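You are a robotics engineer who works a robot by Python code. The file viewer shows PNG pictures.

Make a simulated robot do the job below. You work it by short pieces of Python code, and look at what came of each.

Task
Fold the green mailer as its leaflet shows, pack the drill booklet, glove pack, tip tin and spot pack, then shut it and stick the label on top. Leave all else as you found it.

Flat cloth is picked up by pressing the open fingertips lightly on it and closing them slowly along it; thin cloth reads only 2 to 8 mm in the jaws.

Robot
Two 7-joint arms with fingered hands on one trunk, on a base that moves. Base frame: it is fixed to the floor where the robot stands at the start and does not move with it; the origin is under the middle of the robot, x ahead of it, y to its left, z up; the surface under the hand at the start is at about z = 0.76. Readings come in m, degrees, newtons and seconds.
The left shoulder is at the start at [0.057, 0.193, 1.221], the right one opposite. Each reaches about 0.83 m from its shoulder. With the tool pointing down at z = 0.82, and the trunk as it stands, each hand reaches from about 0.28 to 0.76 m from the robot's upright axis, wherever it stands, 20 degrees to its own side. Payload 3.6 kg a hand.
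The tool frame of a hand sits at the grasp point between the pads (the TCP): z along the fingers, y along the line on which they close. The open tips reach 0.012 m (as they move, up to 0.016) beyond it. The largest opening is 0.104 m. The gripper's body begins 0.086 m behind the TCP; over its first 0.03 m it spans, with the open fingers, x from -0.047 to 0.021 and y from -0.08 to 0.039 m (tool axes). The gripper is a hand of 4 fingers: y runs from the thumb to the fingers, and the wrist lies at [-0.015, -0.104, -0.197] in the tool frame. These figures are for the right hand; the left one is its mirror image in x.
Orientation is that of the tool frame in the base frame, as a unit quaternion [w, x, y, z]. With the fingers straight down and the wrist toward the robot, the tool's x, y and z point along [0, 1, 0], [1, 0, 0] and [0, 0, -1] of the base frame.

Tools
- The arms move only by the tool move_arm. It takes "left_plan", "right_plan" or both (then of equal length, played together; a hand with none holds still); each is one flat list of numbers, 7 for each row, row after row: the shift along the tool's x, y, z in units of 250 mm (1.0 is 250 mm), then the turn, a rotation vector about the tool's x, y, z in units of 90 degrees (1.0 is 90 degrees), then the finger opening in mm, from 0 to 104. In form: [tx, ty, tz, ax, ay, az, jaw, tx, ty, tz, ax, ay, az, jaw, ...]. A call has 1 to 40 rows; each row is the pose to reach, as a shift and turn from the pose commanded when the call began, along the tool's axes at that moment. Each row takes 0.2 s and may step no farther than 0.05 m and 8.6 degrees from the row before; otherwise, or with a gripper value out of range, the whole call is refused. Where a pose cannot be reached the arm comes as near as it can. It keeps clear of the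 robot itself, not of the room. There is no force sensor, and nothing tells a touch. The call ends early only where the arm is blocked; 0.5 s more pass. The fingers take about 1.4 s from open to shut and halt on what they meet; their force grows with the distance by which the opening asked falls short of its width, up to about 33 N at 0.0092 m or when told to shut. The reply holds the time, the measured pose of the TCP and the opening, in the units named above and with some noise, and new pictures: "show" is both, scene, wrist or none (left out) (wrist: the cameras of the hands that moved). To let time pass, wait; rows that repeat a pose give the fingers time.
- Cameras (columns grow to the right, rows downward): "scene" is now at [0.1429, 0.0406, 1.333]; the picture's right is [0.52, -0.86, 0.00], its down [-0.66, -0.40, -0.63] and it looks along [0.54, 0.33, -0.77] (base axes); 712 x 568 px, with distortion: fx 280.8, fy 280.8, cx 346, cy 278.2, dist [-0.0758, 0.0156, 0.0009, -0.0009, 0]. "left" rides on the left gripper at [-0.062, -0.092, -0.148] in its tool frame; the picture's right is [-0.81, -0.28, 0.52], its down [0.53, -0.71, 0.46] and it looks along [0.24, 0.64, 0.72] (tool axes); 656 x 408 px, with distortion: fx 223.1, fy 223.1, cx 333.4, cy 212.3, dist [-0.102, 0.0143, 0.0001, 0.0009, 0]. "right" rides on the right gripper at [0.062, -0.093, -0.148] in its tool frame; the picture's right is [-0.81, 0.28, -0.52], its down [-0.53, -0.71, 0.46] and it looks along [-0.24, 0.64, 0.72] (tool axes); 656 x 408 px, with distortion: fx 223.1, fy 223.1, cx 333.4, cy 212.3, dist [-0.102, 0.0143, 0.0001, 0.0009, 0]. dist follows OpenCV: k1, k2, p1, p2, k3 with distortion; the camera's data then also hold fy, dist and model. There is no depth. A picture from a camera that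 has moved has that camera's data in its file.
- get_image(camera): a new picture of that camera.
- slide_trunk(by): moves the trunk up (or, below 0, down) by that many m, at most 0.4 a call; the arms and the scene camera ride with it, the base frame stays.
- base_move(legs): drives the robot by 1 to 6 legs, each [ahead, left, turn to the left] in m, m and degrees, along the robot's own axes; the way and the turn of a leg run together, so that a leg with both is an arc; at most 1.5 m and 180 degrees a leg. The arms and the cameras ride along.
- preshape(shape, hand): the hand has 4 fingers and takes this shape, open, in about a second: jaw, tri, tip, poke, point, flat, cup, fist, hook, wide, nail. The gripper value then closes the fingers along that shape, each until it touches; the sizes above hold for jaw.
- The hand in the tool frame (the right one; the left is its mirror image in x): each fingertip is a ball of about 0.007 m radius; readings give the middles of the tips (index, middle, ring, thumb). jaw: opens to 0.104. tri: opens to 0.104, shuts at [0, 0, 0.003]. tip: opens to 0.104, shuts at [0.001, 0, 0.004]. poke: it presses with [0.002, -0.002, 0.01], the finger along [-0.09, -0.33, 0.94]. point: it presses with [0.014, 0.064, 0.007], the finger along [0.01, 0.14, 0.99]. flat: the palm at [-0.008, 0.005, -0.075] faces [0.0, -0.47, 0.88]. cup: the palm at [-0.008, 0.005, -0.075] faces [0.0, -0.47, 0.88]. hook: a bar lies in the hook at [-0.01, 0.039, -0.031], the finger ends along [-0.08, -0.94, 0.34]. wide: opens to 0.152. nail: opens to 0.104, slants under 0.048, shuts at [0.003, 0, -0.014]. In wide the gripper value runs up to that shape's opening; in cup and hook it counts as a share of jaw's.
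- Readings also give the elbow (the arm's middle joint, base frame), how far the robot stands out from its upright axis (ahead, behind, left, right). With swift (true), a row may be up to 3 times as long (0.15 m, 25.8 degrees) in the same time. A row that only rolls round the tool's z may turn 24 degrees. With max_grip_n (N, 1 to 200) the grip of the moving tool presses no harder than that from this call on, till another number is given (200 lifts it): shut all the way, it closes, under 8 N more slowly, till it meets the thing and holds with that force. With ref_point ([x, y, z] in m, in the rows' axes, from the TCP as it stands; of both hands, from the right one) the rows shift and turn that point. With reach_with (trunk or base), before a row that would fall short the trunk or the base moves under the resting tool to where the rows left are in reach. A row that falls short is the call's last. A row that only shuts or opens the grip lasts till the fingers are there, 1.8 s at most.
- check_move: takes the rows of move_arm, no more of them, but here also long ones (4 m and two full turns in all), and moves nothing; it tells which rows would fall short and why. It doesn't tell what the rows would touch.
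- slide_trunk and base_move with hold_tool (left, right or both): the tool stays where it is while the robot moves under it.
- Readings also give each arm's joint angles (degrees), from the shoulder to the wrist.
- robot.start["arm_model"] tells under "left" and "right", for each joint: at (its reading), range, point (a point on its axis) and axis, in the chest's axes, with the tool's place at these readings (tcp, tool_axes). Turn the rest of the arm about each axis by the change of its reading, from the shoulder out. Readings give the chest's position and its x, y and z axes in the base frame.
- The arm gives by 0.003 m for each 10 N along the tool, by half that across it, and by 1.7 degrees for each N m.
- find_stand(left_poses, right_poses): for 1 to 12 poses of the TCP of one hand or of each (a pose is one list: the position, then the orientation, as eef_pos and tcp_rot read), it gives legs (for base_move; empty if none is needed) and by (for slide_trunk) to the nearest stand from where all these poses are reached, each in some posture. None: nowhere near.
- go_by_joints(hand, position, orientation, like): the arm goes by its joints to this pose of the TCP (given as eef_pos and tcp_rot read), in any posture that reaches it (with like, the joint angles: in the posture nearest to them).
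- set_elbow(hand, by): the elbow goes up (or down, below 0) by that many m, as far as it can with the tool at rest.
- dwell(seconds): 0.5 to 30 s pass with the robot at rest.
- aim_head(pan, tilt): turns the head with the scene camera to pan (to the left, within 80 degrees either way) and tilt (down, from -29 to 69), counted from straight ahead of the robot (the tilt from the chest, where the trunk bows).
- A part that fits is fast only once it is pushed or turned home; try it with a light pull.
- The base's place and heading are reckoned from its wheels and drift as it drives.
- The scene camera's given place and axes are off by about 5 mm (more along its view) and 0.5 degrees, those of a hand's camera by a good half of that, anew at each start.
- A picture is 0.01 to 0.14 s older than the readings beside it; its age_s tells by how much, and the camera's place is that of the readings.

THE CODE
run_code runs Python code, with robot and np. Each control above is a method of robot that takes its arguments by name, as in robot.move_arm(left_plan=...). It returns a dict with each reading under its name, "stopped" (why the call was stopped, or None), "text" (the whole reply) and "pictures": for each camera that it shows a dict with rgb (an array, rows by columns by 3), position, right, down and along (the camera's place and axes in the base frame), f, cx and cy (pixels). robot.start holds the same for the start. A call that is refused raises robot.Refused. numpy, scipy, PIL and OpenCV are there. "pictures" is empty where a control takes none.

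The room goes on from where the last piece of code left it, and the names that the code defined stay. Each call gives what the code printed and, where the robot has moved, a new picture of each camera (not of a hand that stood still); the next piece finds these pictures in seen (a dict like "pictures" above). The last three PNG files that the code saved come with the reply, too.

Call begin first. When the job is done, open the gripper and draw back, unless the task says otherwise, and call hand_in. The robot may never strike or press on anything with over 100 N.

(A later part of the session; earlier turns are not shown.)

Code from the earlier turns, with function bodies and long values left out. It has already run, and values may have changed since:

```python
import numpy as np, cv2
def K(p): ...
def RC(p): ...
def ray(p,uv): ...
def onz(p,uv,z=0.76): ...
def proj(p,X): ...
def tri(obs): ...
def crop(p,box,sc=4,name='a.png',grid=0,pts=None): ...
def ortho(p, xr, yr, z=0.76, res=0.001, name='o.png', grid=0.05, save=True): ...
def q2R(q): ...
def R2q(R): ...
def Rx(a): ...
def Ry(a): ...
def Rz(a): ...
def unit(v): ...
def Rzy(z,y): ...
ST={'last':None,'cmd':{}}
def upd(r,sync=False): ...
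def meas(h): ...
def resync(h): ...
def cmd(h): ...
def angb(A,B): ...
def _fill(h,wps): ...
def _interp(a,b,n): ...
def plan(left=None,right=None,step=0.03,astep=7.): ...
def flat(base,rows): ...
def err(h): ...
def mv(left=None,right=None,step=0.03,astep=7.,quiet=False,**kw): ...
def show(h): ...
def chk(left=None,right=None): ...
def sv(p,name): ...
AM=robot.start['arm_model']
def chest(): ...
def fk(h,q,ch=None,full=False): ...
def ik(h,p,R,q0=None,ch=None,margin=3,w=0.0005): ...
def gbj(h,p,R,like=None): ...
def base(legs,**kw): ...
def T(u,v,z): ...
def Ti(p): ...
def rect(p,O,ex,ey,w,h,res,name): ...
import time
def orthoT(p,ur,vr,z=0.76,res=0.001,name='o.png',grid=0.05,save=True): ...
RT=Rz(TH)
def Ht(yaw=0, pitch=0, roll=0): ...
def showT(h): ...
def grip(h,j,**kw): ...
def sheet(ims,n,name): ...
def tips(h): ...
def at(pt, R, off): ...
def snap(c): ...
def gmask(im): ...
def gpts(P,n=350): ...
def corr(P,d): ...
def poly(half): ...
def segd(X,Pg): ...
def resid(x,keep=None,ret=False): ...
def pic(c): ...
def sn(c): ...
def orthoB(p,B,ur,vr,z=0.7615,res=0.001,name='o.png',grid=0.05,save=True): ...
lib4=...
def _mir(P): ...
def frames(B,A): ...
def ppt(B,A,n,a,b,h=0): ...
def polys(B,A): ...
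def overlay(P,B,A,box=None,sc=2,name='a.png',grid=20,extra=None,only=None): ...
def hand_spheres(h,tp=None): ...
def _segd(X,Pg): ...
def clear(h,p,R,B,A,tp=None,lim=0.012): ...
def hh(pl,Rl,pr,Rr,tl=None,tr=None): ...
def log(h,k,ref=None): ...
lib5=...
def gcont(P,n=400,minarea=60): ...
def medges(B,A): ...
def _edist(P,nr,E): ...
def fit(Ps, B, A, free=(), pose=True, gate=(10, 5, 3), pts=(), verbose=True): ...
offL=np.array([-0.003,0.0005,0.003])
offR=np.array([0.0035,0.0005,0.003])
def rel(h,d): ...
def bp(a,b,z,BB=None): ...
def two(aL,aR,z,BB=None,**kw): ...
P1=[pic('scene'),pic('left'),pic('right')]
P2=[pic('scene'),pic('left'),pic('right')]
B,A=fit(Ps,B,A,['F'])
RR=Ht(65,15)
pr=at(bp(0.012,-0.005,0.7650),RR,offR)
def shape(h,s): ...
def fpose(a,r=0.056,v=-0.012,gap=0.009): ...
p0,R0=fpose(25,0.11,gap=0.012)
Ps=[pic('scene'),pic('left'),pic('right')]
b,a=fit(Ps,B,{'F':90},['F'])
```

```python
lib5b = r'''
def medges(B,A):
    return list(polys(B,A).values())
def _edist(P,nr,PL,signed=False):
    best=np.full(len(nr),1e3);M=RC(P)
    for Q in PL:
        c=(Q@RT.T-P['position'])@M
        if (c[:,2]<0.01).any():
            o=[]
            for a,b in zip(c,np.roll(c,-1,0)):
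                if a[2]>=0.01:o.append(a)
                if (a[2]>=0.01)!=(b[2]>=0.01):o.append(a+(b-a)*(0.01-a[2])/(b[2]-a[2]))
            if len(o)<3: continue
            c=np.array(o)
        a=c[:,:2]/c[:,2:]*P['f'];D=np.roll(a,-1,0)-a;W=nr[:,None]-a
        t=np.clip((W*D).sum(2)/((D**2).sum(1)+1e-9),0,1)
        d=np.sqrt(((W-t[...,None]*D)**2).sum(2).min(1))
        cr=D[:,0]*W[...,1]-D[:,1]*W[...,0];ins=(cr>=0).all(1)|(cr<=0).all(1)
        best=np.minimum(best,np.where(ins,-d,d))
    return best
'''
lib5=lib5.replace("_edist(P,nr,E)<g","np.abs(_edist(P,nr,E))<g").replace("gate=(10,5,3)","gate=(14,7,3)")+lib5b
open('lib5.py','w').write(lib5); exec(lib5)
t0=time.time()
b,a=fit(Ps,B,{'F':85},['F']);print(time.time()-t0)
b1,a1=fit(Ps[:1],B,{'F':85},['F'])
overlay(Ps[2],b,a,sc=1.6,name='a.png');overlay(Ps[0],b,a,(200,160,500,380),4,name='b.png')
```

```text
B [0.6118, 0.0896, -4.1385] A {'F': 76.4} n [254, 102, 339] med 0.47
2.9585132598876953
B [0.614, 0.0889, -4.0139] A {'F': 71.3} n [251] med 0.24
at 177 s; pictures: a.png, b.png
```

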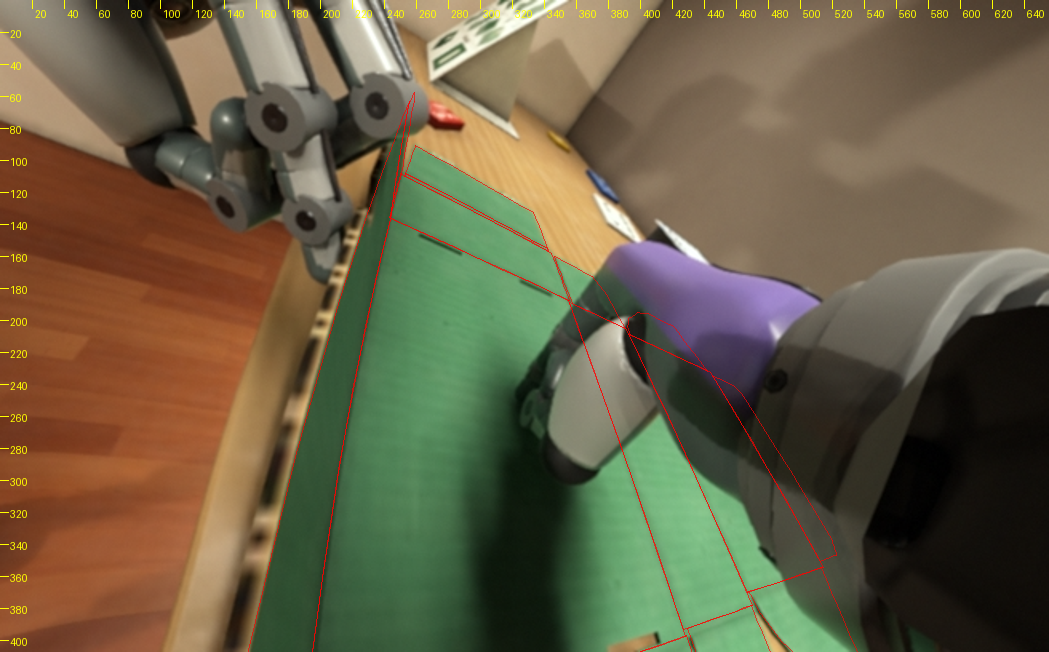

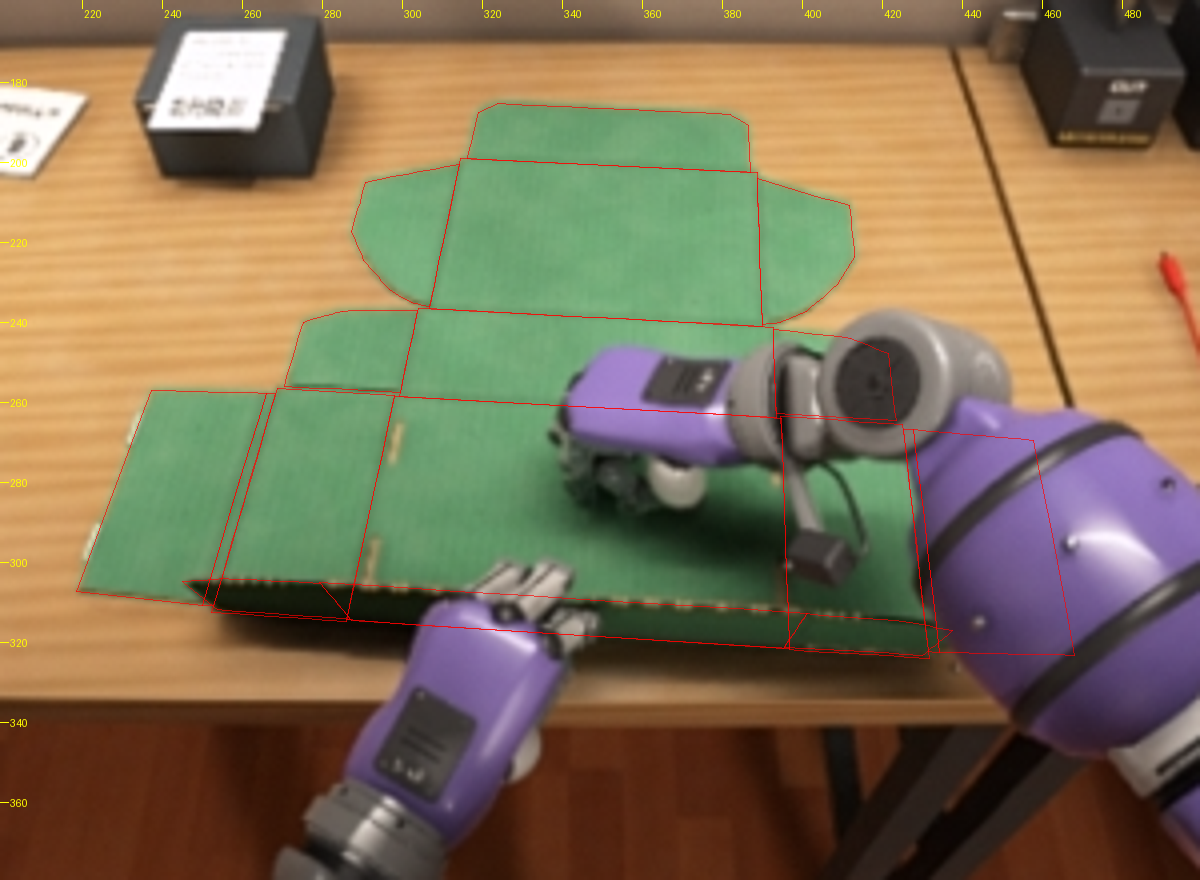

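```python
B=b
r=mv(right=[(rel('right',(0,0,-0.004)),None)],step=0.002);log('right',0)
def fpose(a,r=0.060,v=-0.012,gap=0.008):
    R=Ht(-30,np.interp(a,[40,90,135],[80,58,38]))
    return at(ppt(B,{'F':a},'F',-0.082-r,v,-gap),R,offL),R
r=mv(left=[fpose(a) for a in (90,100,110)],step=0.008);log('left',0);log('right',0)
Ps=[pic('scene'),pic('left'),pic('right')]
b,a=fit(Ps,B,{'F':100},['F'])
overlay(Ps[2],b,a,sc=1.6,name='a.png')
```

```text
right p [0.5501 0.2873 0.7714] err mm [0.6 1.8 7.6] 0.7deg open 0.0 J [48.5, 17.4, -34.4, 77.4, 65.8, -50.9, -51.2] t 177.5
tip [0.6146 0.0823 0.7691] err [1.2 1.5 7.6] ft [0.0013, 0.0004, 0.0025] [0.0065, -0.0033, -0.0419] 0.0
left p [0.4745 0.2657 0.8227] err mm [-4.2 -1.6  1.7] 0.3deg open 0.0 J [36.3, 37.5, -67.1, 105.3, -76.9, -33.7, 109.2] t 179.2
tip [0.5308 0.0847 0.8172] err [-4.5 -0.1  1.7] ft [-0.0046, -0.007, 0.0003] [-0.006, -0.0029, -0.0406] 0.0
tip [0.6147 0.0838 0.7695] err [2.  1.6 7.8] ft [0.0025, 0.0014, 0.0026] [0.0065, -0.0033, -0.0419] 0.0
B [0.6125, 0.093, -4.3761] A {'F': 95.2} n [262, 204, 196] med 1.0
at 179 s; pictures: scene, left, a.png
```

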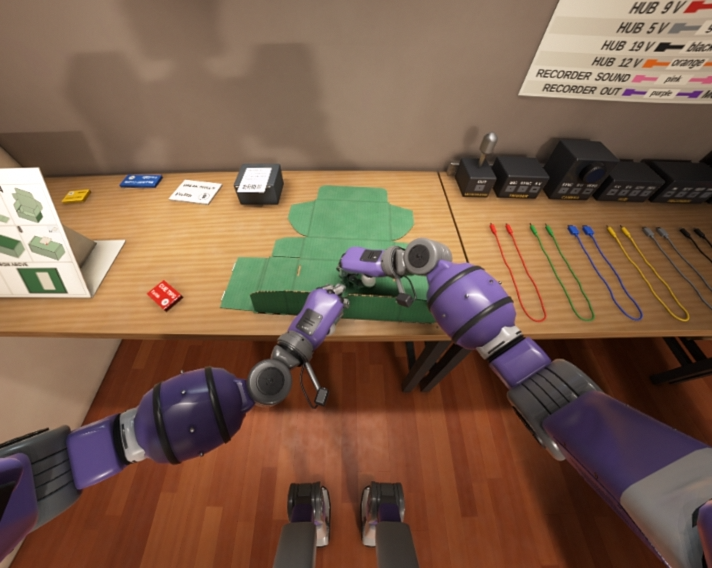

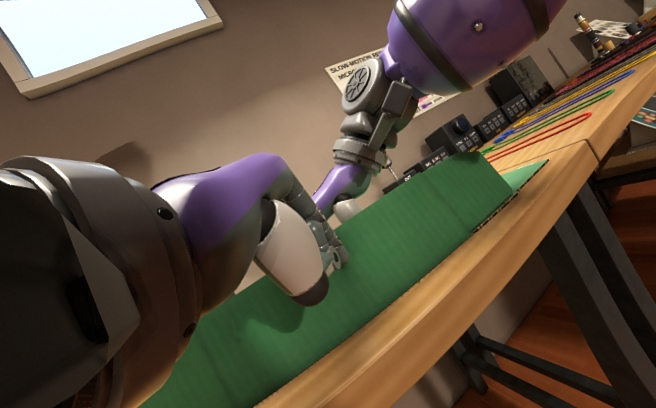

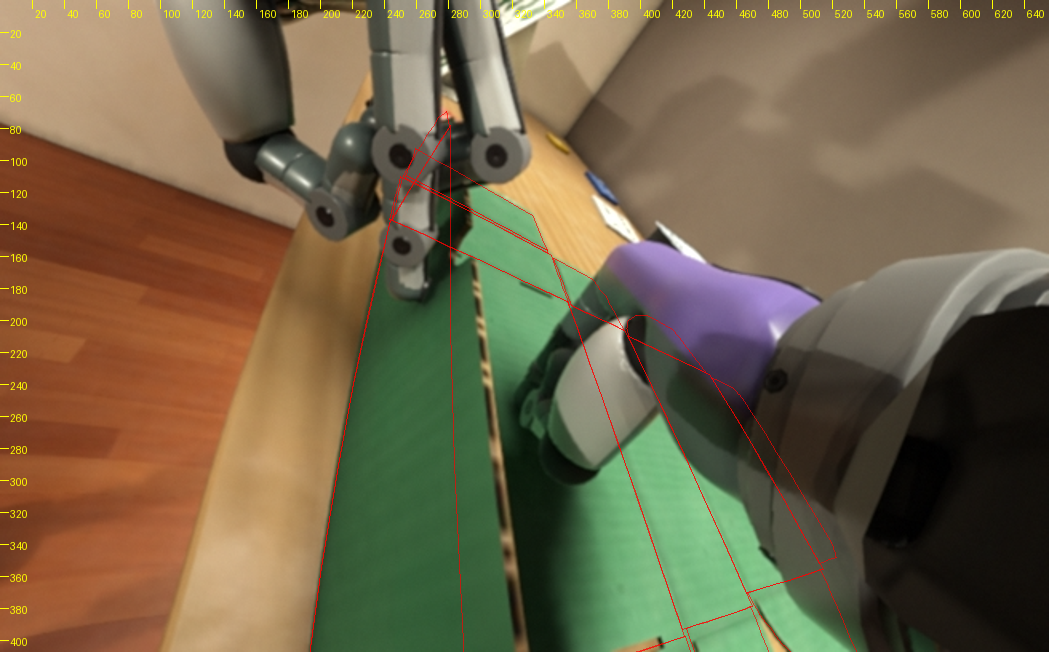

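```python
r=mv(left=[fpose(a,r=0.062) for a in (120,130,137)],step=0.008);log('left',0);log('right',0)
Pr=pic('right');overlay(Pr,B,{'F':125},sc=1.6,name='a.png')
r=mv(left=[fpose(a,r=0.062) for a in (120,100,80,65)],step=0.012)
Ps=[pic('scene'),pic('left'),pic('right')]
b,a=fit(Ps,B,{'F':88},['F'])
overlay(Ps[2],b,a,sc=1.6,name='b.png')
```

```text
left p [0.5015 0.2713 0.8148] err mm [-3.4 -3.3  4.3] 0.6deg open 0.0 J [45.9, 37.1, -70.6, 105.8, -45.3, -33.6, 87.2] t 180.8
tip [0.5625 0.0804 0.8124] err [-4.3 -2.   4.3] ft [-0.0026, -0.0019, 0.0016] [-0.0062, -0.0048, -0.0406] 0.0
tip [0.6151 0.0835 0.7683] err [2.  1.6 7.4] ft [0.0021, 0.0011, 0.0033] [0.0065, -0.0033, -0.0419] 0.0
left p [0.4325 0.2528 0.8141] err mm [-1.1 -1.8  0.4] 0.2deg open 0.0 J [31.9, 33.5, -73.2, 89.9, -117.8, -56.4, 142.5] t 183.6
B [0.612, 0.0907, -4.3404] A {'F': 81.1} n [266, 301, 159] med 0.78
at 184 s; pictures: scene, left, a.png, b.png
```

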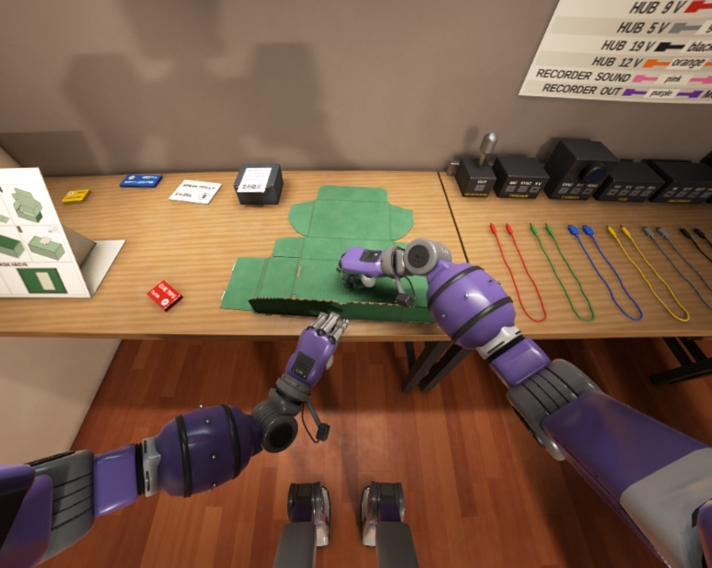

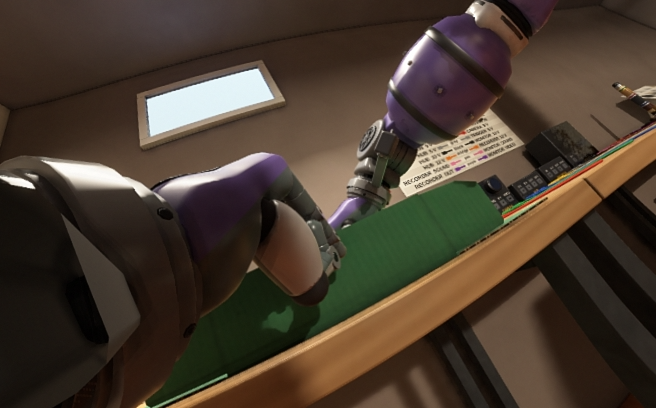

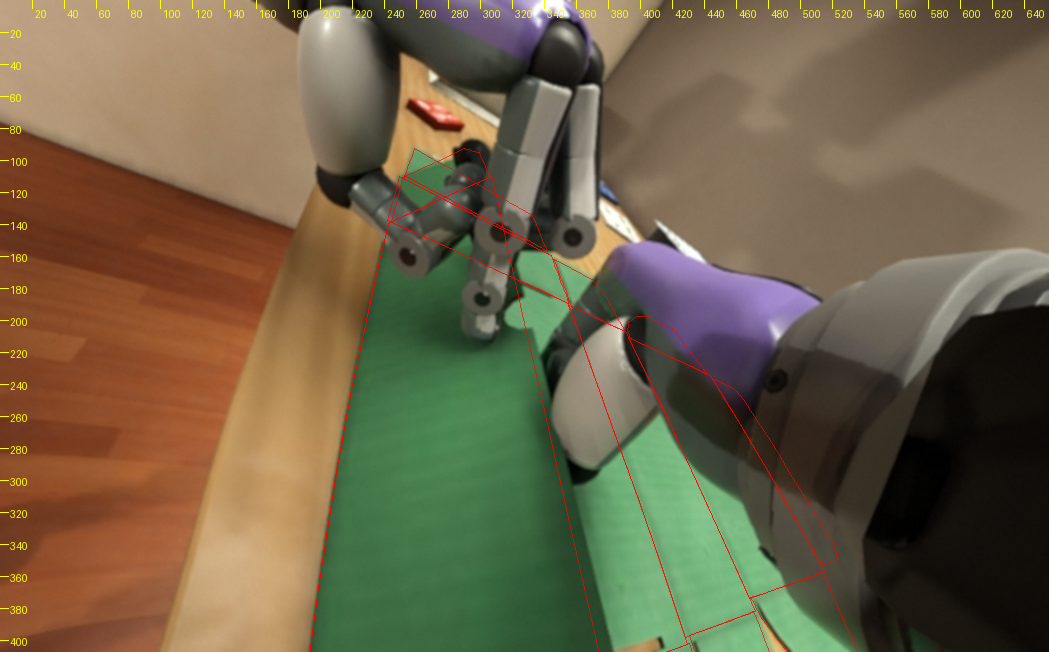

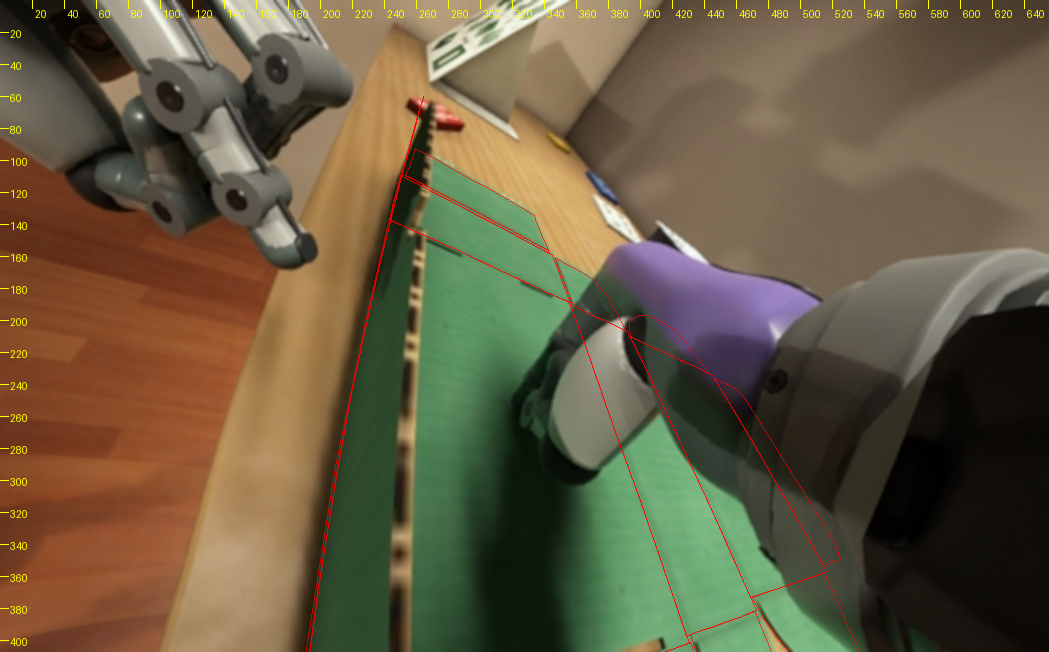

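```python
lib6 = r'''
def pick_ang(P,uv,B,A,key,panel,p0,p1,rng=(-30,200)):
    # angle of crease `key` that puts the panel's edge p0-p1 through pixel uv
    d=Ti(ray(P,uv)[0]);o=Ti(P['position']);res=[]
    angs=np.arange(rng[0],rng[1],0.5)
    for a in angs:
        AA=dict(A);AA[key]=a;x0=ppt(B,AA,panel,*p0);x1=ppt(B,AA,panel,*p1)
        X=x0+(x1-x0)*np.linspace(0,1,80)[:,None];w=X-o;res.append(np.linalg.norm(w-np.outer(w@d,d),axis=1).min())
    res=np.array(res);k=[i for i in range(1,len(res)-1) if res[i]<=res[i-1] and res[i]<=res[i+1] and res[i]<0.004]
    return [(float(angs[i]),round(res[i]*1000,1)) for i in k]
def best_q(h,p,R,ch=None,n=10,seed=0,verbose=False):
    rs=np.random.RandomState(seed);rg=np.array(AM[h]['range']);out=[]
    for i in range(n):
        q0=np.array([rs.uniform(0,60),rs.uniform(10,50),rs.uniform(-50,20),rs.uniform(60,120),rs.uniform(-90,90),rs.uniform(-70,70),rs.uniform(-90,90)])
        q,e,a=ik(h,p,R,q0,ch)
        if e<0.002 and a<0.5:
            m=(q-rg.mean(1))/(rg[:,1]-rg[:,0])*2
            pts=fk(h,q,ch,True)[2];cost=(m**4).sum()+0.3*(m[[4,6]]**2).sum()+((q[1]-30)/60)**2+ (max(0,0.90-pts[3][2])*20)**2
            out.append((cost,q))
    out.sort(key=lambda t:t[0])
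    if verbose:
        for c,q in out[:5]: print(round(c,2),np.round(q))
    return out[0][1] if out else None
def go(h,p,R):
    q=best_q(h,p,R)
    if q is None: print('no IK',h); return None
    return gbj(h,p,R,q)
def look(): return [pic('scene'),pic('left'),pic('right')]
'''
open('lib6.py','w').write(lib6); exec(lib6)
B=b
print(pick_ang(Ps[2],(250,344),B,{},'F','F',(-.1595,-.2),(-.1595,.2)),pick_ang(Pr,(612/1.6,640/1.6),B,{},'F','F',(-.1595,-.2),(-.1595,.2)))
r=mv(right=[(rel('right',(0,0,0.015)),None),(rel('right',(0,-0.05,0.15)),None)],left=[(rel('left',(-0.01,0,0.0)),None),(rel('left',(-0.01,0.08,0.10)),None)])
go('left',T(0.58,0.38,0.93),Ht(-20,45))
go('right',T(0.56,-0.12,0.93),Ht(10,25))
r=base([[0.10,0,0]])
print(Ti(np.r_[r['robot x, y, heading'][:2],0]))
Ps=look();B,A=fit(Ps,B,{'F':88})
```

```text
[(88.5, np.float64(0.3))] [(134.0, np.float64(2.8))]
left p [0.3955 0.3246 0.9159] err mm [-1.2 -1.7  2.2] 0.3deg open 0.0 J [28.6, 55.5, -67.0, 116.9, -109.2, -52.0, 137.5] t 185.5
right p [0.5671 0.239  0.916 ] err mm [0.4 0.5 2.2] 0.3deg open 0.0 J [54.6, 28.3, -28.8, 98.4, 68.3, -67.4, -33.5] t 185.5
left p [0.4149 0.5555 0.9307] err mm [ 0.8 -0.7  0.7] 0.2deg open 0.0 J [-0.1, 57.3, 1.1, 114.0, 12.7, 0.5, 39.5] t 188.8
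right p [0.568  0.0787 0.9299] err mm [ 0.9 -1.1 -0.1] 0.2deg open 0.0 J [15.2, 34.7, -4.7, 133.6, 17.5, -56.6, 20.9] t 190.6
None [0.1528, 0.1427, 20.1] [0.507, 0.26, 0.531, 0.442]
[0.1925 0.0815 0.    ]
B [0.6141, 0.0869, -3.912] A {'F': 88.0} n [310, 400, 308] med 0.47
at 192 s; pictures: scene, right, left
```

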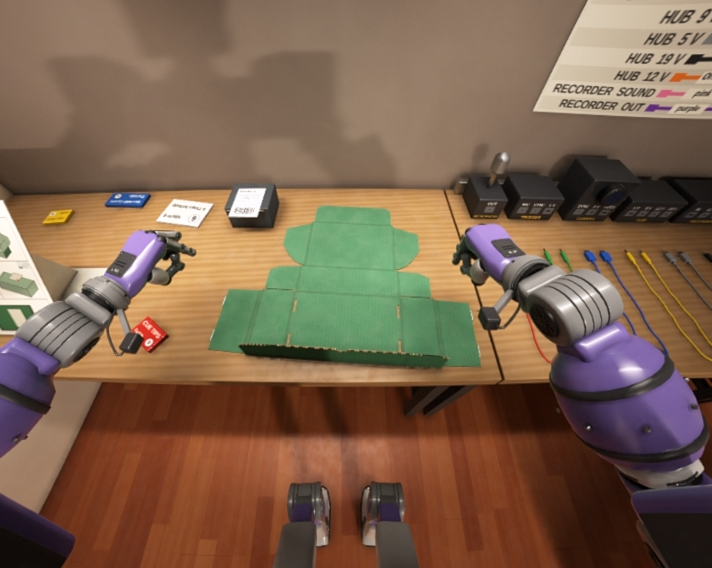

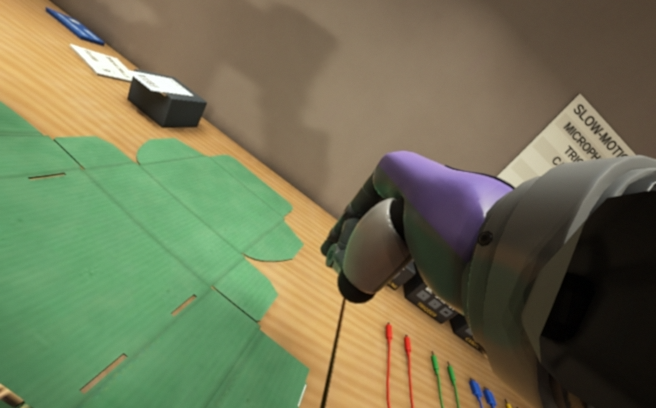

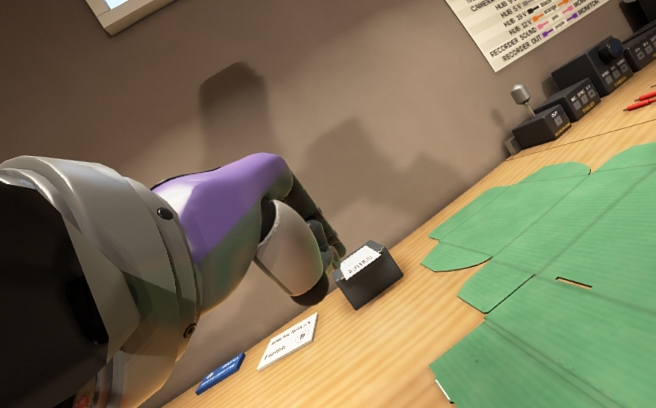

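```python
A={'F':88.5}
shape('right','jaw');grip('right',45)
Rg=Ht(B[2],5);pg=T(*ppt(B,A,'F',-0.082-0.05,0.045))
print(clear('right',pg,Rg,B,A))
RL=Ht(-70,80,-90);pl=at(bp(0.25,0.158,0.812),RL,offL)
print(clear('left',pl,RL,B,A))
best_q('right',pg,Rg,verbose=True);print();best_q('right',pg+[0,0,.1],RT@Rx(8)@RT.T@Rg,verbose=True);print();best_q('left',pl,RL,verbose=True)
go('right',pg+[0,0,0.075],Rg)
r=mv(right=[(pg,Rg)],step=0.015)
```

```text
{}
{}
1.02 [ 26.   5. -60. 117. -32. -93.  57.]
1.04 [ 21.   2. -56. 117. -35. -89.  52.]
1.17 [ 13.  -4. -49. 117. -41. -83.  43.]
1.42 [  6. -11. -43. 117. -45. -75.  35.]
1.42 [  6. -11. -43. 117. -45. -75.  35.]

1.73 [  35.    5.  -60.  133.  -22. -108.   57.]
1.74 [  39.    7.  -62.  133.  -19. -110.   61.]
1.83 [  22.   -5.  -51.  133.  -33. -100.   40.]
2.1 [ 12. -14. -45. 133. -39. -92.  29.]
2.16 [ 10. -15. -45. 133. -40. -90.  27.]

right p [0.4536 0.3133 0.8849] err mm [-0.7  0.7 -0.4] 0.3deg open 0.0461 J [26.1, -2.4, -56.5, 125.9, -35.9, -103.2, 43.9] t 198.0
right p [0.4566 0.3123 0.81  ] err mm [ 2.3 -0.3 -0.3] 0.2deg open 0.0461 J [22.2, 2.7, -56.1, 116.4, -34.8, -89.8, 52.6] t 199.4
at 199 s; pictures: scene, right
```

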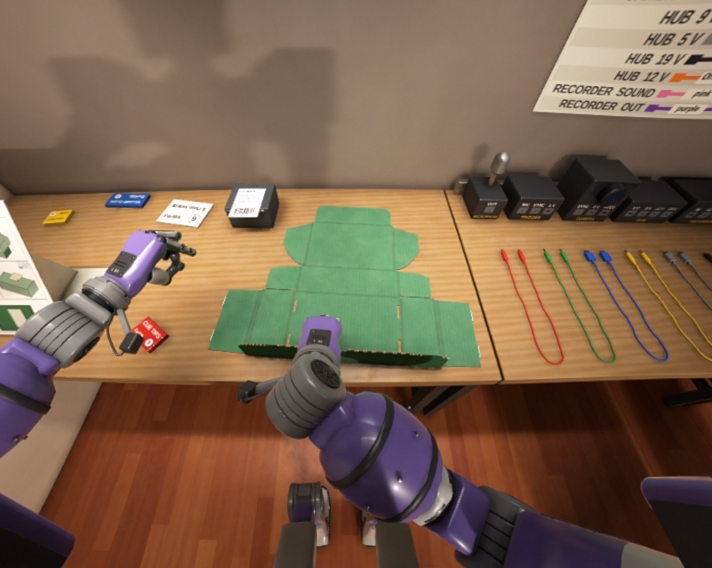

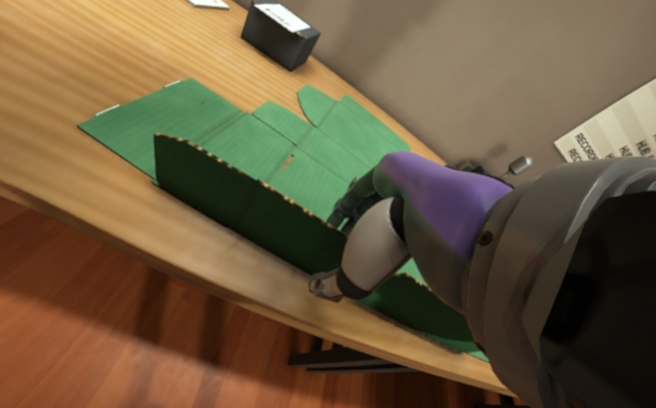

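```python
Bn=[0.58,0.085,0]
print(chest(), ST['last']['trunk travel left (down, up)'])
for yw in (-60,-50,-40):
    for pt in (80,72):
        RL=Ht(yw,pt,-90);pl=at(bp(0.245,0.158,0.812,Bn),RL,offL);q=best_q('left',pl,RL,n=5)
        print(yw,pt,None if q is None else np.round(q),None if q is None else Ti(fk('left',q,full=True)[2][[3,5]]).round(3).tolist())
pg2=T(*ppt(Bn,A,'F',-0.082-0.05,0.045))+[0,0,0.09]
print(chk(right=[(pg2,RT@Rx(8)@RT.T@Ht(0,15))]))
```

```text
(array([0.1887, 0.1589, 1.2289]), array([[ 0.8641, -0.3428,  0.3684],
       [ 0.3153,  0.9394,  0.1345],
       [-0.3922,  0.    ,  0.9199]])) [-0.451, 0.085]
-60 80 [ 51.  32. -53.  57.  39.  21.  93.] [[0.397, 0.422, 0.985], [0.634, 0.364, 0.829]]
-60 72 [ 50.  34. -49.  65.  43.   9.  82.] [[0.388, 0.434, 0.987], [0.636, 0.36, 0.857]]
-50 80 [ 40.  23. -31.  65.  45.  12.  69.] [[0.358, 0.386, 0.948], [0.616, 0.329, 0.829]]
-50 72 [ 36.  19. -19.  72.  29.  -4.  72.] [[0.344, 0.369, 0.936], [0.619, 0.326, 0.857]]
-40 80 [33.  8. -9. 69. 43.  6. 51.] [[0.33, 0.314, 0.92], [0.604, 0.291, 0.829]]
-40 72 [31.  4. -3. 76.  1. -8. 83.] [[0.324, 0.297, 0.917], [0.607, 0.289, 0.857]]
every row is in reach
right fingertips at the last pose, as now bent (base frame): [[0.447, 0.308, 0.905], [0.454, 0.292, 0.903], [0.46, 0.277, 0.904], [0.394, 0.284, 0.89]]
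at 199 s; pictures: scene
```

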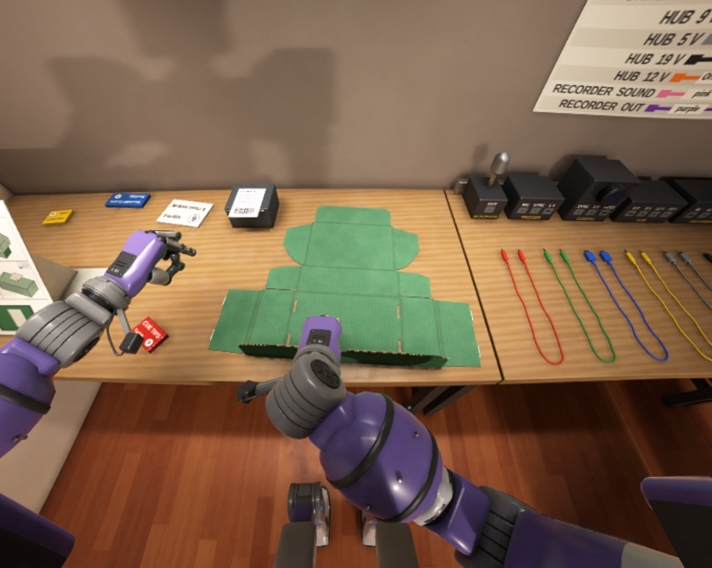

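```python
r=mv(right=[(pg+[0,0,0.07],Rg)])
r=base([[-0.05,0,0]])
Ps=look();B,A=fit(Ps,B,A)
Rg=Ht(B[2],5);pg=T(*ppt(B,A,'F',-0.082-0.048,0.0))
r=mv(right=[(pg+[0,0,0.07],Rg),(pg,Rg)],step=0.02)
grip('right',0,max_grip_n=20);log('right',0)
Bn=[0.53,0.085,0]
pg2=T(*ppt(Bn,A,'F',-0.082-0.048,0.0))
print(chk(right=[(pg2,Ht(0,5)),(pg2-[0,0,.015],Ht(0,-5))]))
Bh=[0.57,0.085,-1.0]
r=mv(right=[(T(*ppt(Bh,A,'F',-0.13,0.0))+[0,0,.002],Ht(Bh[2],5))],step=0.008)
Ps=look();b,a=fit(Ps,Bh,A)
```

```text
right p [0.4565 0.3126 0.8805] err mm [ 2.2 -0.   0.2] 0.2deg open 0.0461 J [25.6, -1.8, -56.2, 125.6, -35.5, -102.1, 44.2] t 200.4
None [0.101, 0.1273, 20.0] [0.507, 0.26, 0.531, 0.26]
B [0.6138, 0.0871, -3.8382] A {'F': 88.5} n [269, 262, 323] med 0.38
right p [0.4675 0.2689 0.8096] err mm [ 0.9 -0.5  1.3] 0.3deg open 0.0461 J [26.6, 8.5, -49.4, 117.1, -25.3, -87.1, 50.5] t 204.6
tip [0.5359 0.0978 0.8059] err [ 0.6 -0.6  1.3] ft [0.0061, 0.0039, 0.004] [-0.0003, -0.0084, 0.0035] 0.0008
every row is in reach
right fingertips at the last pose, as now bent (base frame): [[0.391, 0.24, 0.789], [0.398, 0.224, 0.79], [0.404, 0.208, 0.793], [0.381, 0.23, 0.791]]
right p [0.4265 0.2486 0.8119] err mm [-0.9  0.1  1.6] 0.2deg open 0.0 J [20.8, 12.4, -52.1, 124.3, -27.7, -87.0, 50.2] t 208.6
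B [0.5726, 0.0817, -3.8401] A {'F': 88.5} n [265, 360, 287] med 0.43
at 209 s; pictures: scene, right, left
```

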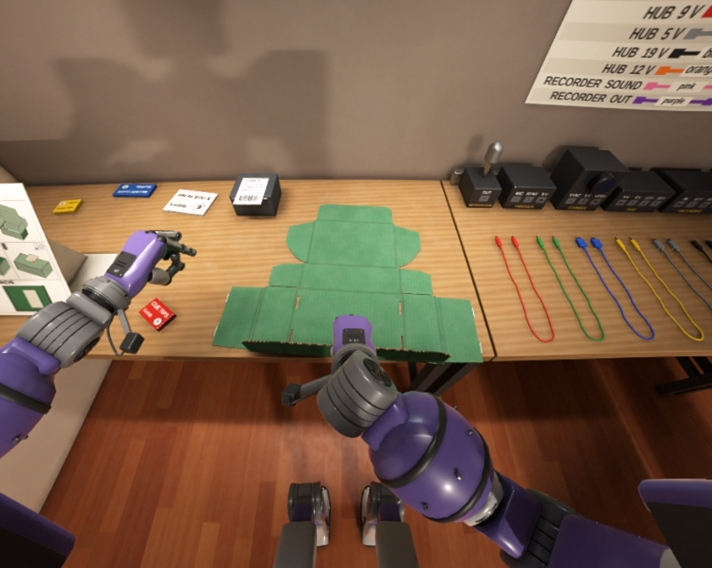

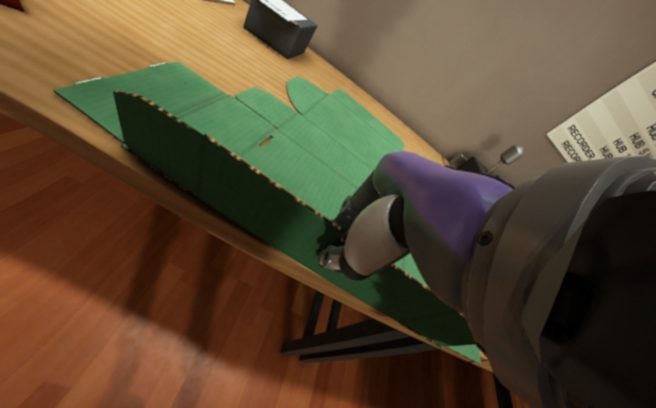

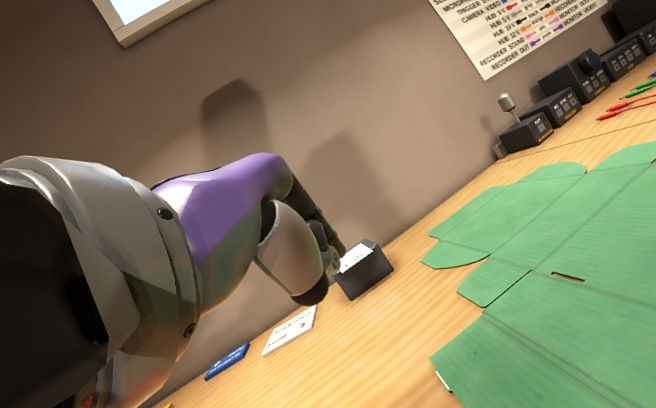

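```python
S=pic('scene');print(Ti(onz(S,[(200,357),(520,357)],0.7587)))
r=mv(right=[(T(0.448,0.072,0.8095),Ht(0,5))],step=0.008)
Ps=look();B,a=fit(Ps,[0.53,0.073,-1],A)
orthoT(Ps[0],(0.40,0.60),(-0.3,0.5),z=0.7587,res=0.0007,grid=0.02)
```

```text
[[ 0.4875  0.3936  0.7587]
 [ 0.4853 -0.2887  0.7587]]
right p [0.3957 0.2204 0.8097] err mm [-0.3 -1.2  0.2] 0.4deg open 0.0 J [15.8, 17.4, -54.6, 130.4, -30.1, -87.0, 52.0] t 210.3
B [0.5322, 0.0676, -3.3995] A {'F': 88.5} n [269, 360, 306] med 0.35
at 210 s; pictures: scene, right, o.png
```

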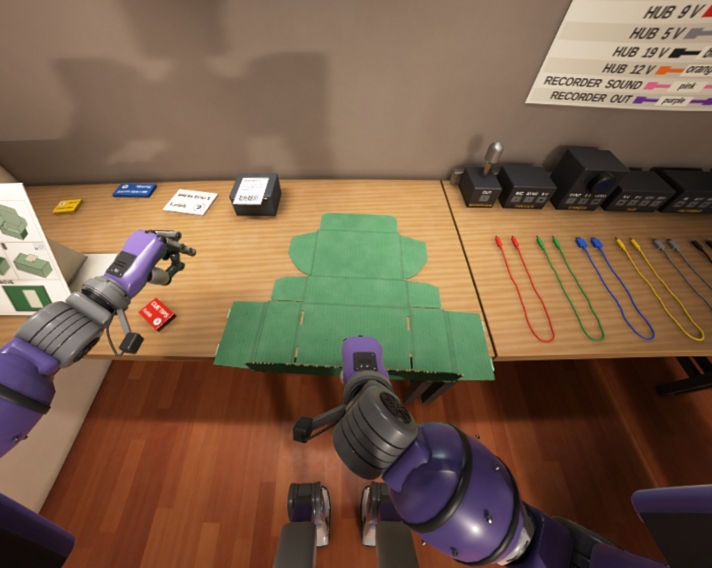

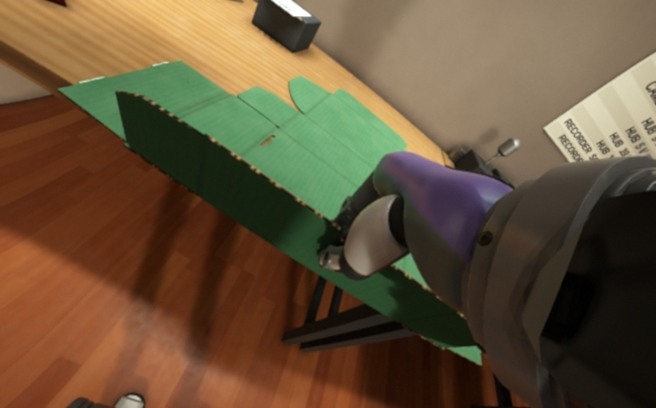

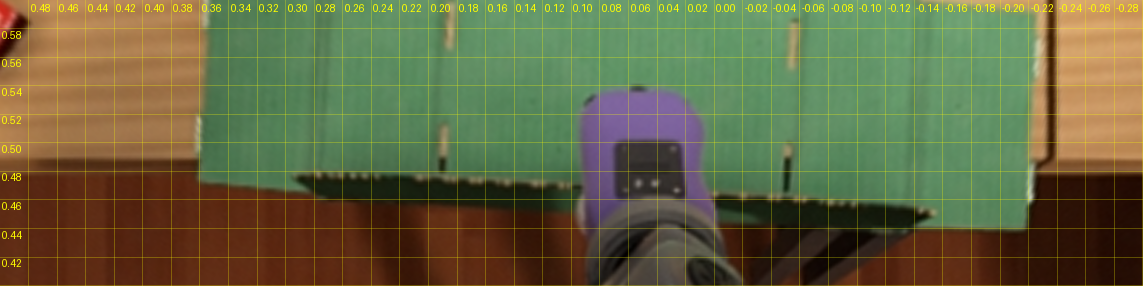

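```python
pg0=Ti(cmd('right')[0]);piv=np.array([0.488,0,0.7587])
def seesaw(t):
    d=pg0-piv;d[1]=pg0[1];return T(*(piv+Ry(-t)@d)),Ht(0,5+t)
r=mv(right=[seesaw(t)+(0,) for t in (3,6,9,12)],step=0.004,max_grip_n=30)
Lp=pic('left');sv(Lp,'a.png')
r=mv(right=[seesaw(t)+(0,) for t in (15,18,20)],step=0.004)
```

```text
right p [0.386  0.2189 0.8026] err mm [-0.9  0.7  2.5] 0.2deg open 0.0 J [10.2, 21.5, -60.3, 127.3, -48.5, -75.8, 63.0] t 211.6
right p [0.3811 0.2164 0.7959] err mm [-0.8 -0.   3.1] 0.5deg open 0.0 J [13.0, 25.6, -68.5, 123.0, -59.7, -75.4, 75.6] t 212.7
at 213 s; pictures: scene, right, a.png
```

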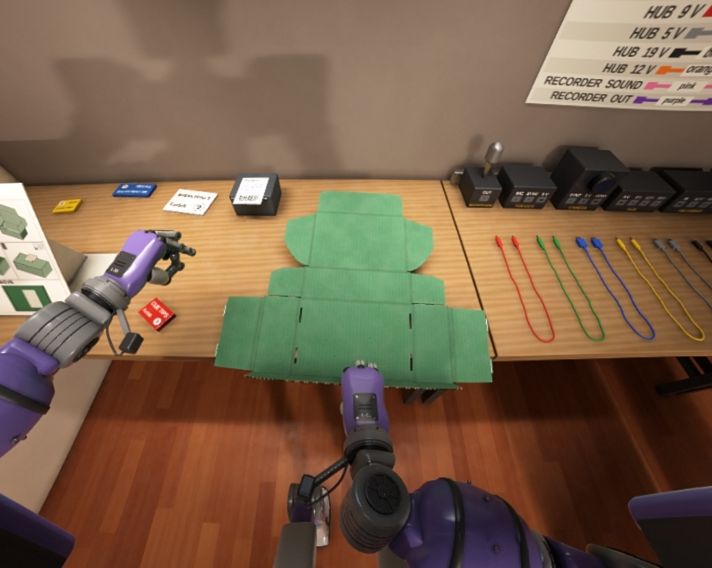

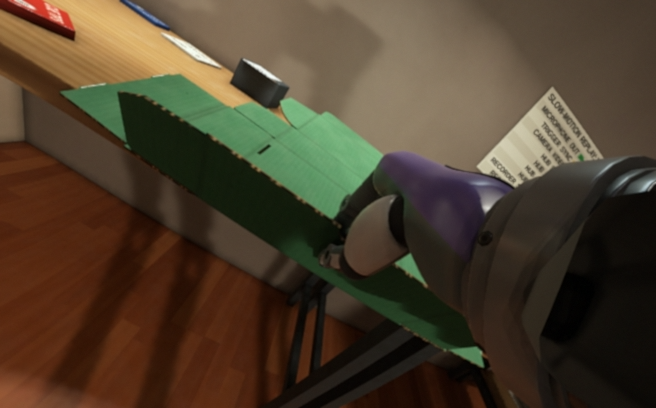

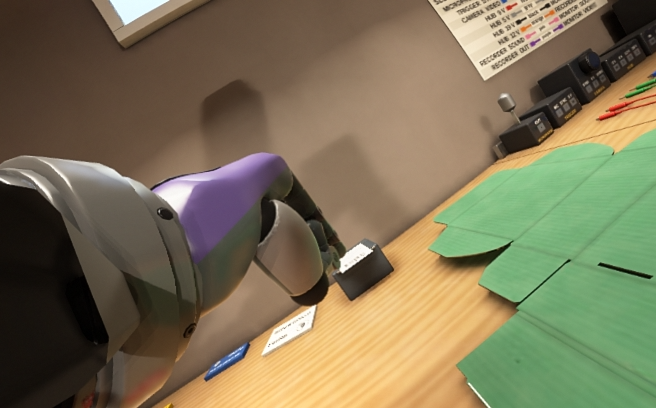

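```python
lib4=lib4.replace("M=np.eye(4);M[:3,:3]=Rz(B[2]);M[:3,3]=[B[0],B[1],Z0+(B[3] if len(B)>3 else 0)]","M=np.eye(4);M[:3,:3]=Ry(-A.get('tilt',0))@Rx(A.get('roll',0))@Rz(B[2]);M[:3,3]=[B[0],B[1],Z0+A.get('dz',0)/1000]")
open('lib4.py','w').write(lib4); exec(lib4)
Ps=look()
b,a=fit(Ps,B,dict(A,tilt=15,dz=11,K=-3,lid=-2),['tilt','dz','K','lid','F'],gate=(20,8,3))
print(ppt(b,a,'fL',0.235,0.184),ppt(b,a,'fL',0.29,0.184),ppt(b,a,'iL',0.076,0.288),ppt(b,a,'eKL',0.143,0.2))
overlay(Ps[1],b,a,sc=1.6,name='a.png')
```

```text
B [0.5281, 0.0679, -3.4177] A {'F': 81.6, 'tilt': 13.7, 'dz': 10.6, 'K': -2.2, 'lid': -0.8} n [306, 349, 306] med 0.44
[0.7681 0.2376 0.8223] [0.8221 0.2343 0.8325] [0.6185 0.3509 0.7929] [0.6789 0.259  0.8052]
at 213 s; pictures: a.png
```

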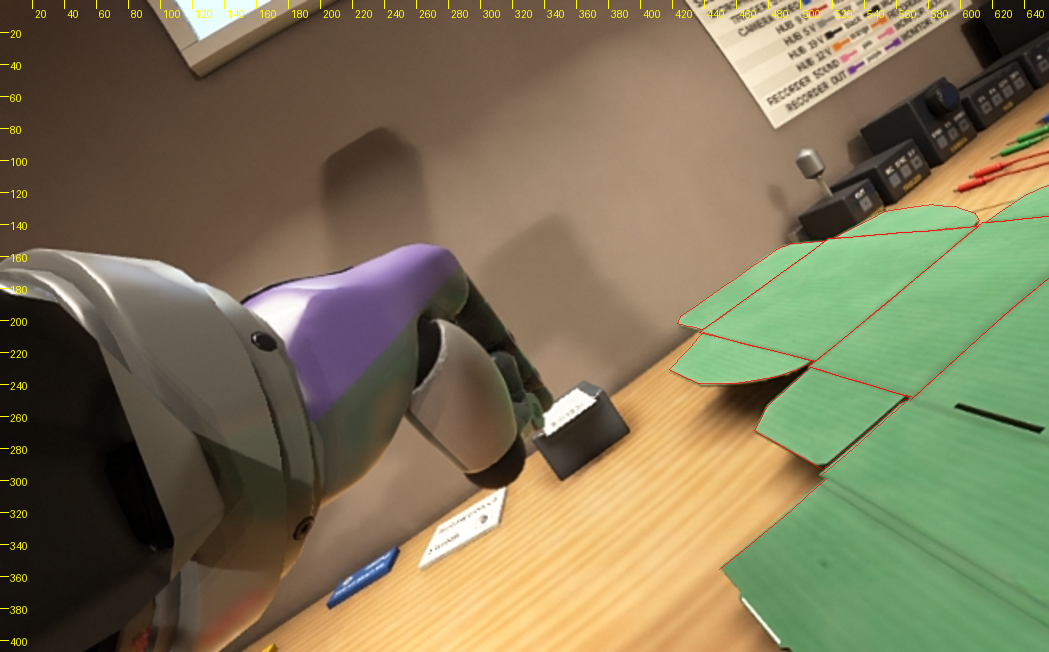

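```python
for yw,pt,z in ((-70,74,0.80),(-65,76,0.803),(-75,76,0.803)):
    RL=Ht(yw,pt,-90);pl=at((0.800,0.208,z),RL,offL);q=best_q('left',pl,RL,n=5)
    print(yw,pt,clear('left',pl,RL,b,a,lim=0.025),None if q is None else (np.round(q),Ti(fk('left',q,full=True)[2][[3,5]]).round(3).tolist()))
```

```text
-70 74 {'wrist-iL': -3, 'f0p-fL': 10, 'f0-fL': 9, 'f1-fL': 19, 'thp-fL': 0, 'th-fL': 3, 'f2p-table': 16, 'f2-table': 18, 'palm-table': 19} (array([ 67.,  27., -75.,  40.,  30.,  27., 111.]), [[0.407, 0.393, 1.014], [0.634, 0.358, 0.838]])
-65 76 {'flange-iL': 24, 'wrist-iL': -10, 'f0p-fL': 9, 'f0-fL': 7, 'f1-fL': 16, 'thp-fL': -2, 'th-fL': 0, 'f2p-table': 17, 'f2-table': 19, 'palm-table': 19} (array([ 62.,  27., -66.,  46.,  36.,  22., 100.]), [[0.39, 0.396, 1.001], [0.621, 0.344, 0.834]])
-75 76 {'wrist-iL': 3, 'f0p-fL': 10, 'f0-fL': 8, 'f1-fL': 20, 'thp-fL': 3, 'th-fL': 4, 'f2p-table': 17, 'f2-table': 19, 'palm-table': 19} (array([ 70.,  21., -79.,  25.,  22.,  40., 122.]), [[0.424, 0.364, 1.018], [0.647, 0.373, 0.834]])
at 213 s; pictures: none, as the robot has not moved
```

```python
r=mv(right=[seesaw(t)+(0,) for t in (23,26,28)],step=0.004)
Ps=look()
b,a=fit(Ps,b,dict(a,tilt=21,dz=15),['tilt','dz','K','lid','F'],gate=(20,8,3))
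e0=ppt(b,a,'fL',0.235,0.184);e1=ppt(b,a,'fL',0.29,0.184);print(e0,e1,ppt(b,a,'iL',0.076,0.288))
for yw,pt in ((-70,72),(-75,72),(-80,72)):
    RL=Ht(yw,pt,-90);tp=ppt(b,a,'fL',0.27,0.158,-0.022);pl=at(tp,RL,offL);q=best_q('left',pl,RL,n=5)
    print(yw,pt,tp,clear('left',pl,RL,b,a,lim=0.025),None if q is None else (np.round(q),Ti(fk('left',q,full=True)[2][[3,5]]).round(3).tolist()))
```

```text
right p [0.3773 0.215  0.7866] err mm [-0.7  0.   1.8] 0.3deg open 0.0 J [15.0, 26.7, -74.9, 116.1, -71.1, -76.6, 87.1] t 213.5
B [0.5258, 0.0674, -3.3925] A {'F': 81.1, 'tilt': 21.8, 'dz': 17.6, 'K': -2.4, 'lid': -0.1} n [309, 352, 311] med 0.54
[0.756  0.2372 0.8629] [0.8078 0.2339 0.8811] [0.6121 0.3504 0.8124]
-70 72 [0.7948 0.2092 0.8532] {'f0p-fL': 9, 'f0-fL': 4, 'f1-fL': 13, 'thp-fL': -1, 'th-fL': 1} (array([ 47.,  17., -13.,  62.,  93., -29.,   1.]), [[0.346, 0.363, 0.958], [0.629, 0.358, 0.898]])
-75 72 [0.7948 0.2092 0.8532] {'f0p-fL': 9, 'f0-fL': 5, 'f1-fL': 15, 'thp-fL': 1, 'th-fL': 2} (array([ 51.,  19., -16.,  56., 102., -34.,  -7.]), [[0.363, 0.37, 0.971], [0.643, 0.371, 0.898]])
-80 72 [0.7948 0.2092 0.8532] {'f0p-fL': 9, 'f0-fL': 6, 'f1-fL': 18, 'thp-fL': 4, 'th-fL': 4} (array([ 55.,  17., -12.,  48., 102., -43., -12.]), [[0.381, 0.362, 0.981], [0.658, 0.384, 0.898]])
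at 214 s; pictures: scene, right
```

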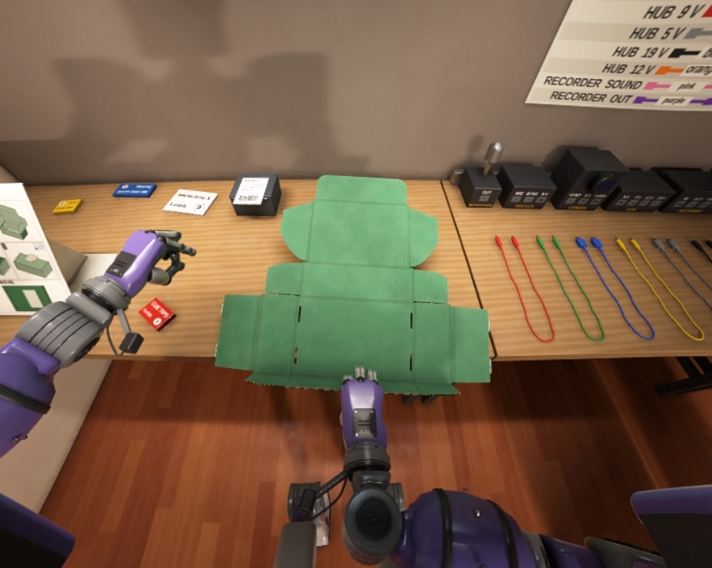

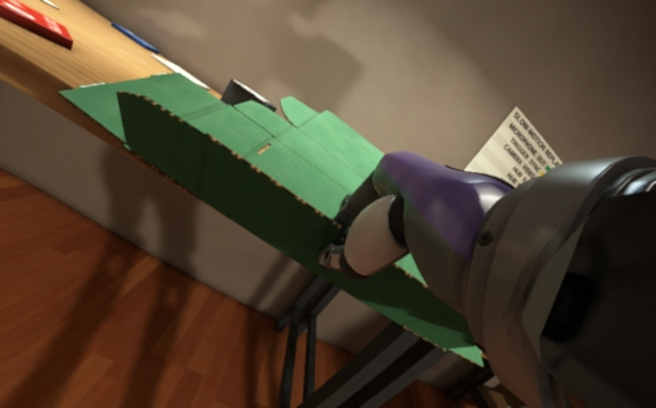

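```python
RL=Ht(-75,74,-90);tp=ppt(b,a,'fL',0.268,0.160,-0.024)
p1=at(tp+[-0.01,0.07,0.0],RL,offL)
r=mv(left=[(T(0.70,0.36,0.93),Ht(-45,60,-45)),(p1+[0,0,0.02],RL),(p1,RL)])
if not r.get('bad'): r=mv(left=[(at(tp,RL,offL),RL)],step=0.012)
log('left',0)
```

```text
left p [0.6369 0.5367 0.8482] err mm [ 0.1  0.4 -0.4] 0.2deg open 0.0 J [73.8, 40.5, -86.1, 48.6, 27.7, 33.6, 122.2] t 216.7
left p [0.6701 0.4751 0.8502] err mm [-0.1  1.1  1.6] 0.1deg open 0.0 J [72.4, 35.7, -81.3, 53.7, 29.4, 24.0, 116.0] t 218.3
tip [0.7945 0.2126 0.8506] err [0.3 1.1 1.6] ft [-0.0014, 0.001, 0.0034] [-0.006, -0.0029, -0.0402] 0.0
at 218 s; pictures: scene, left
```

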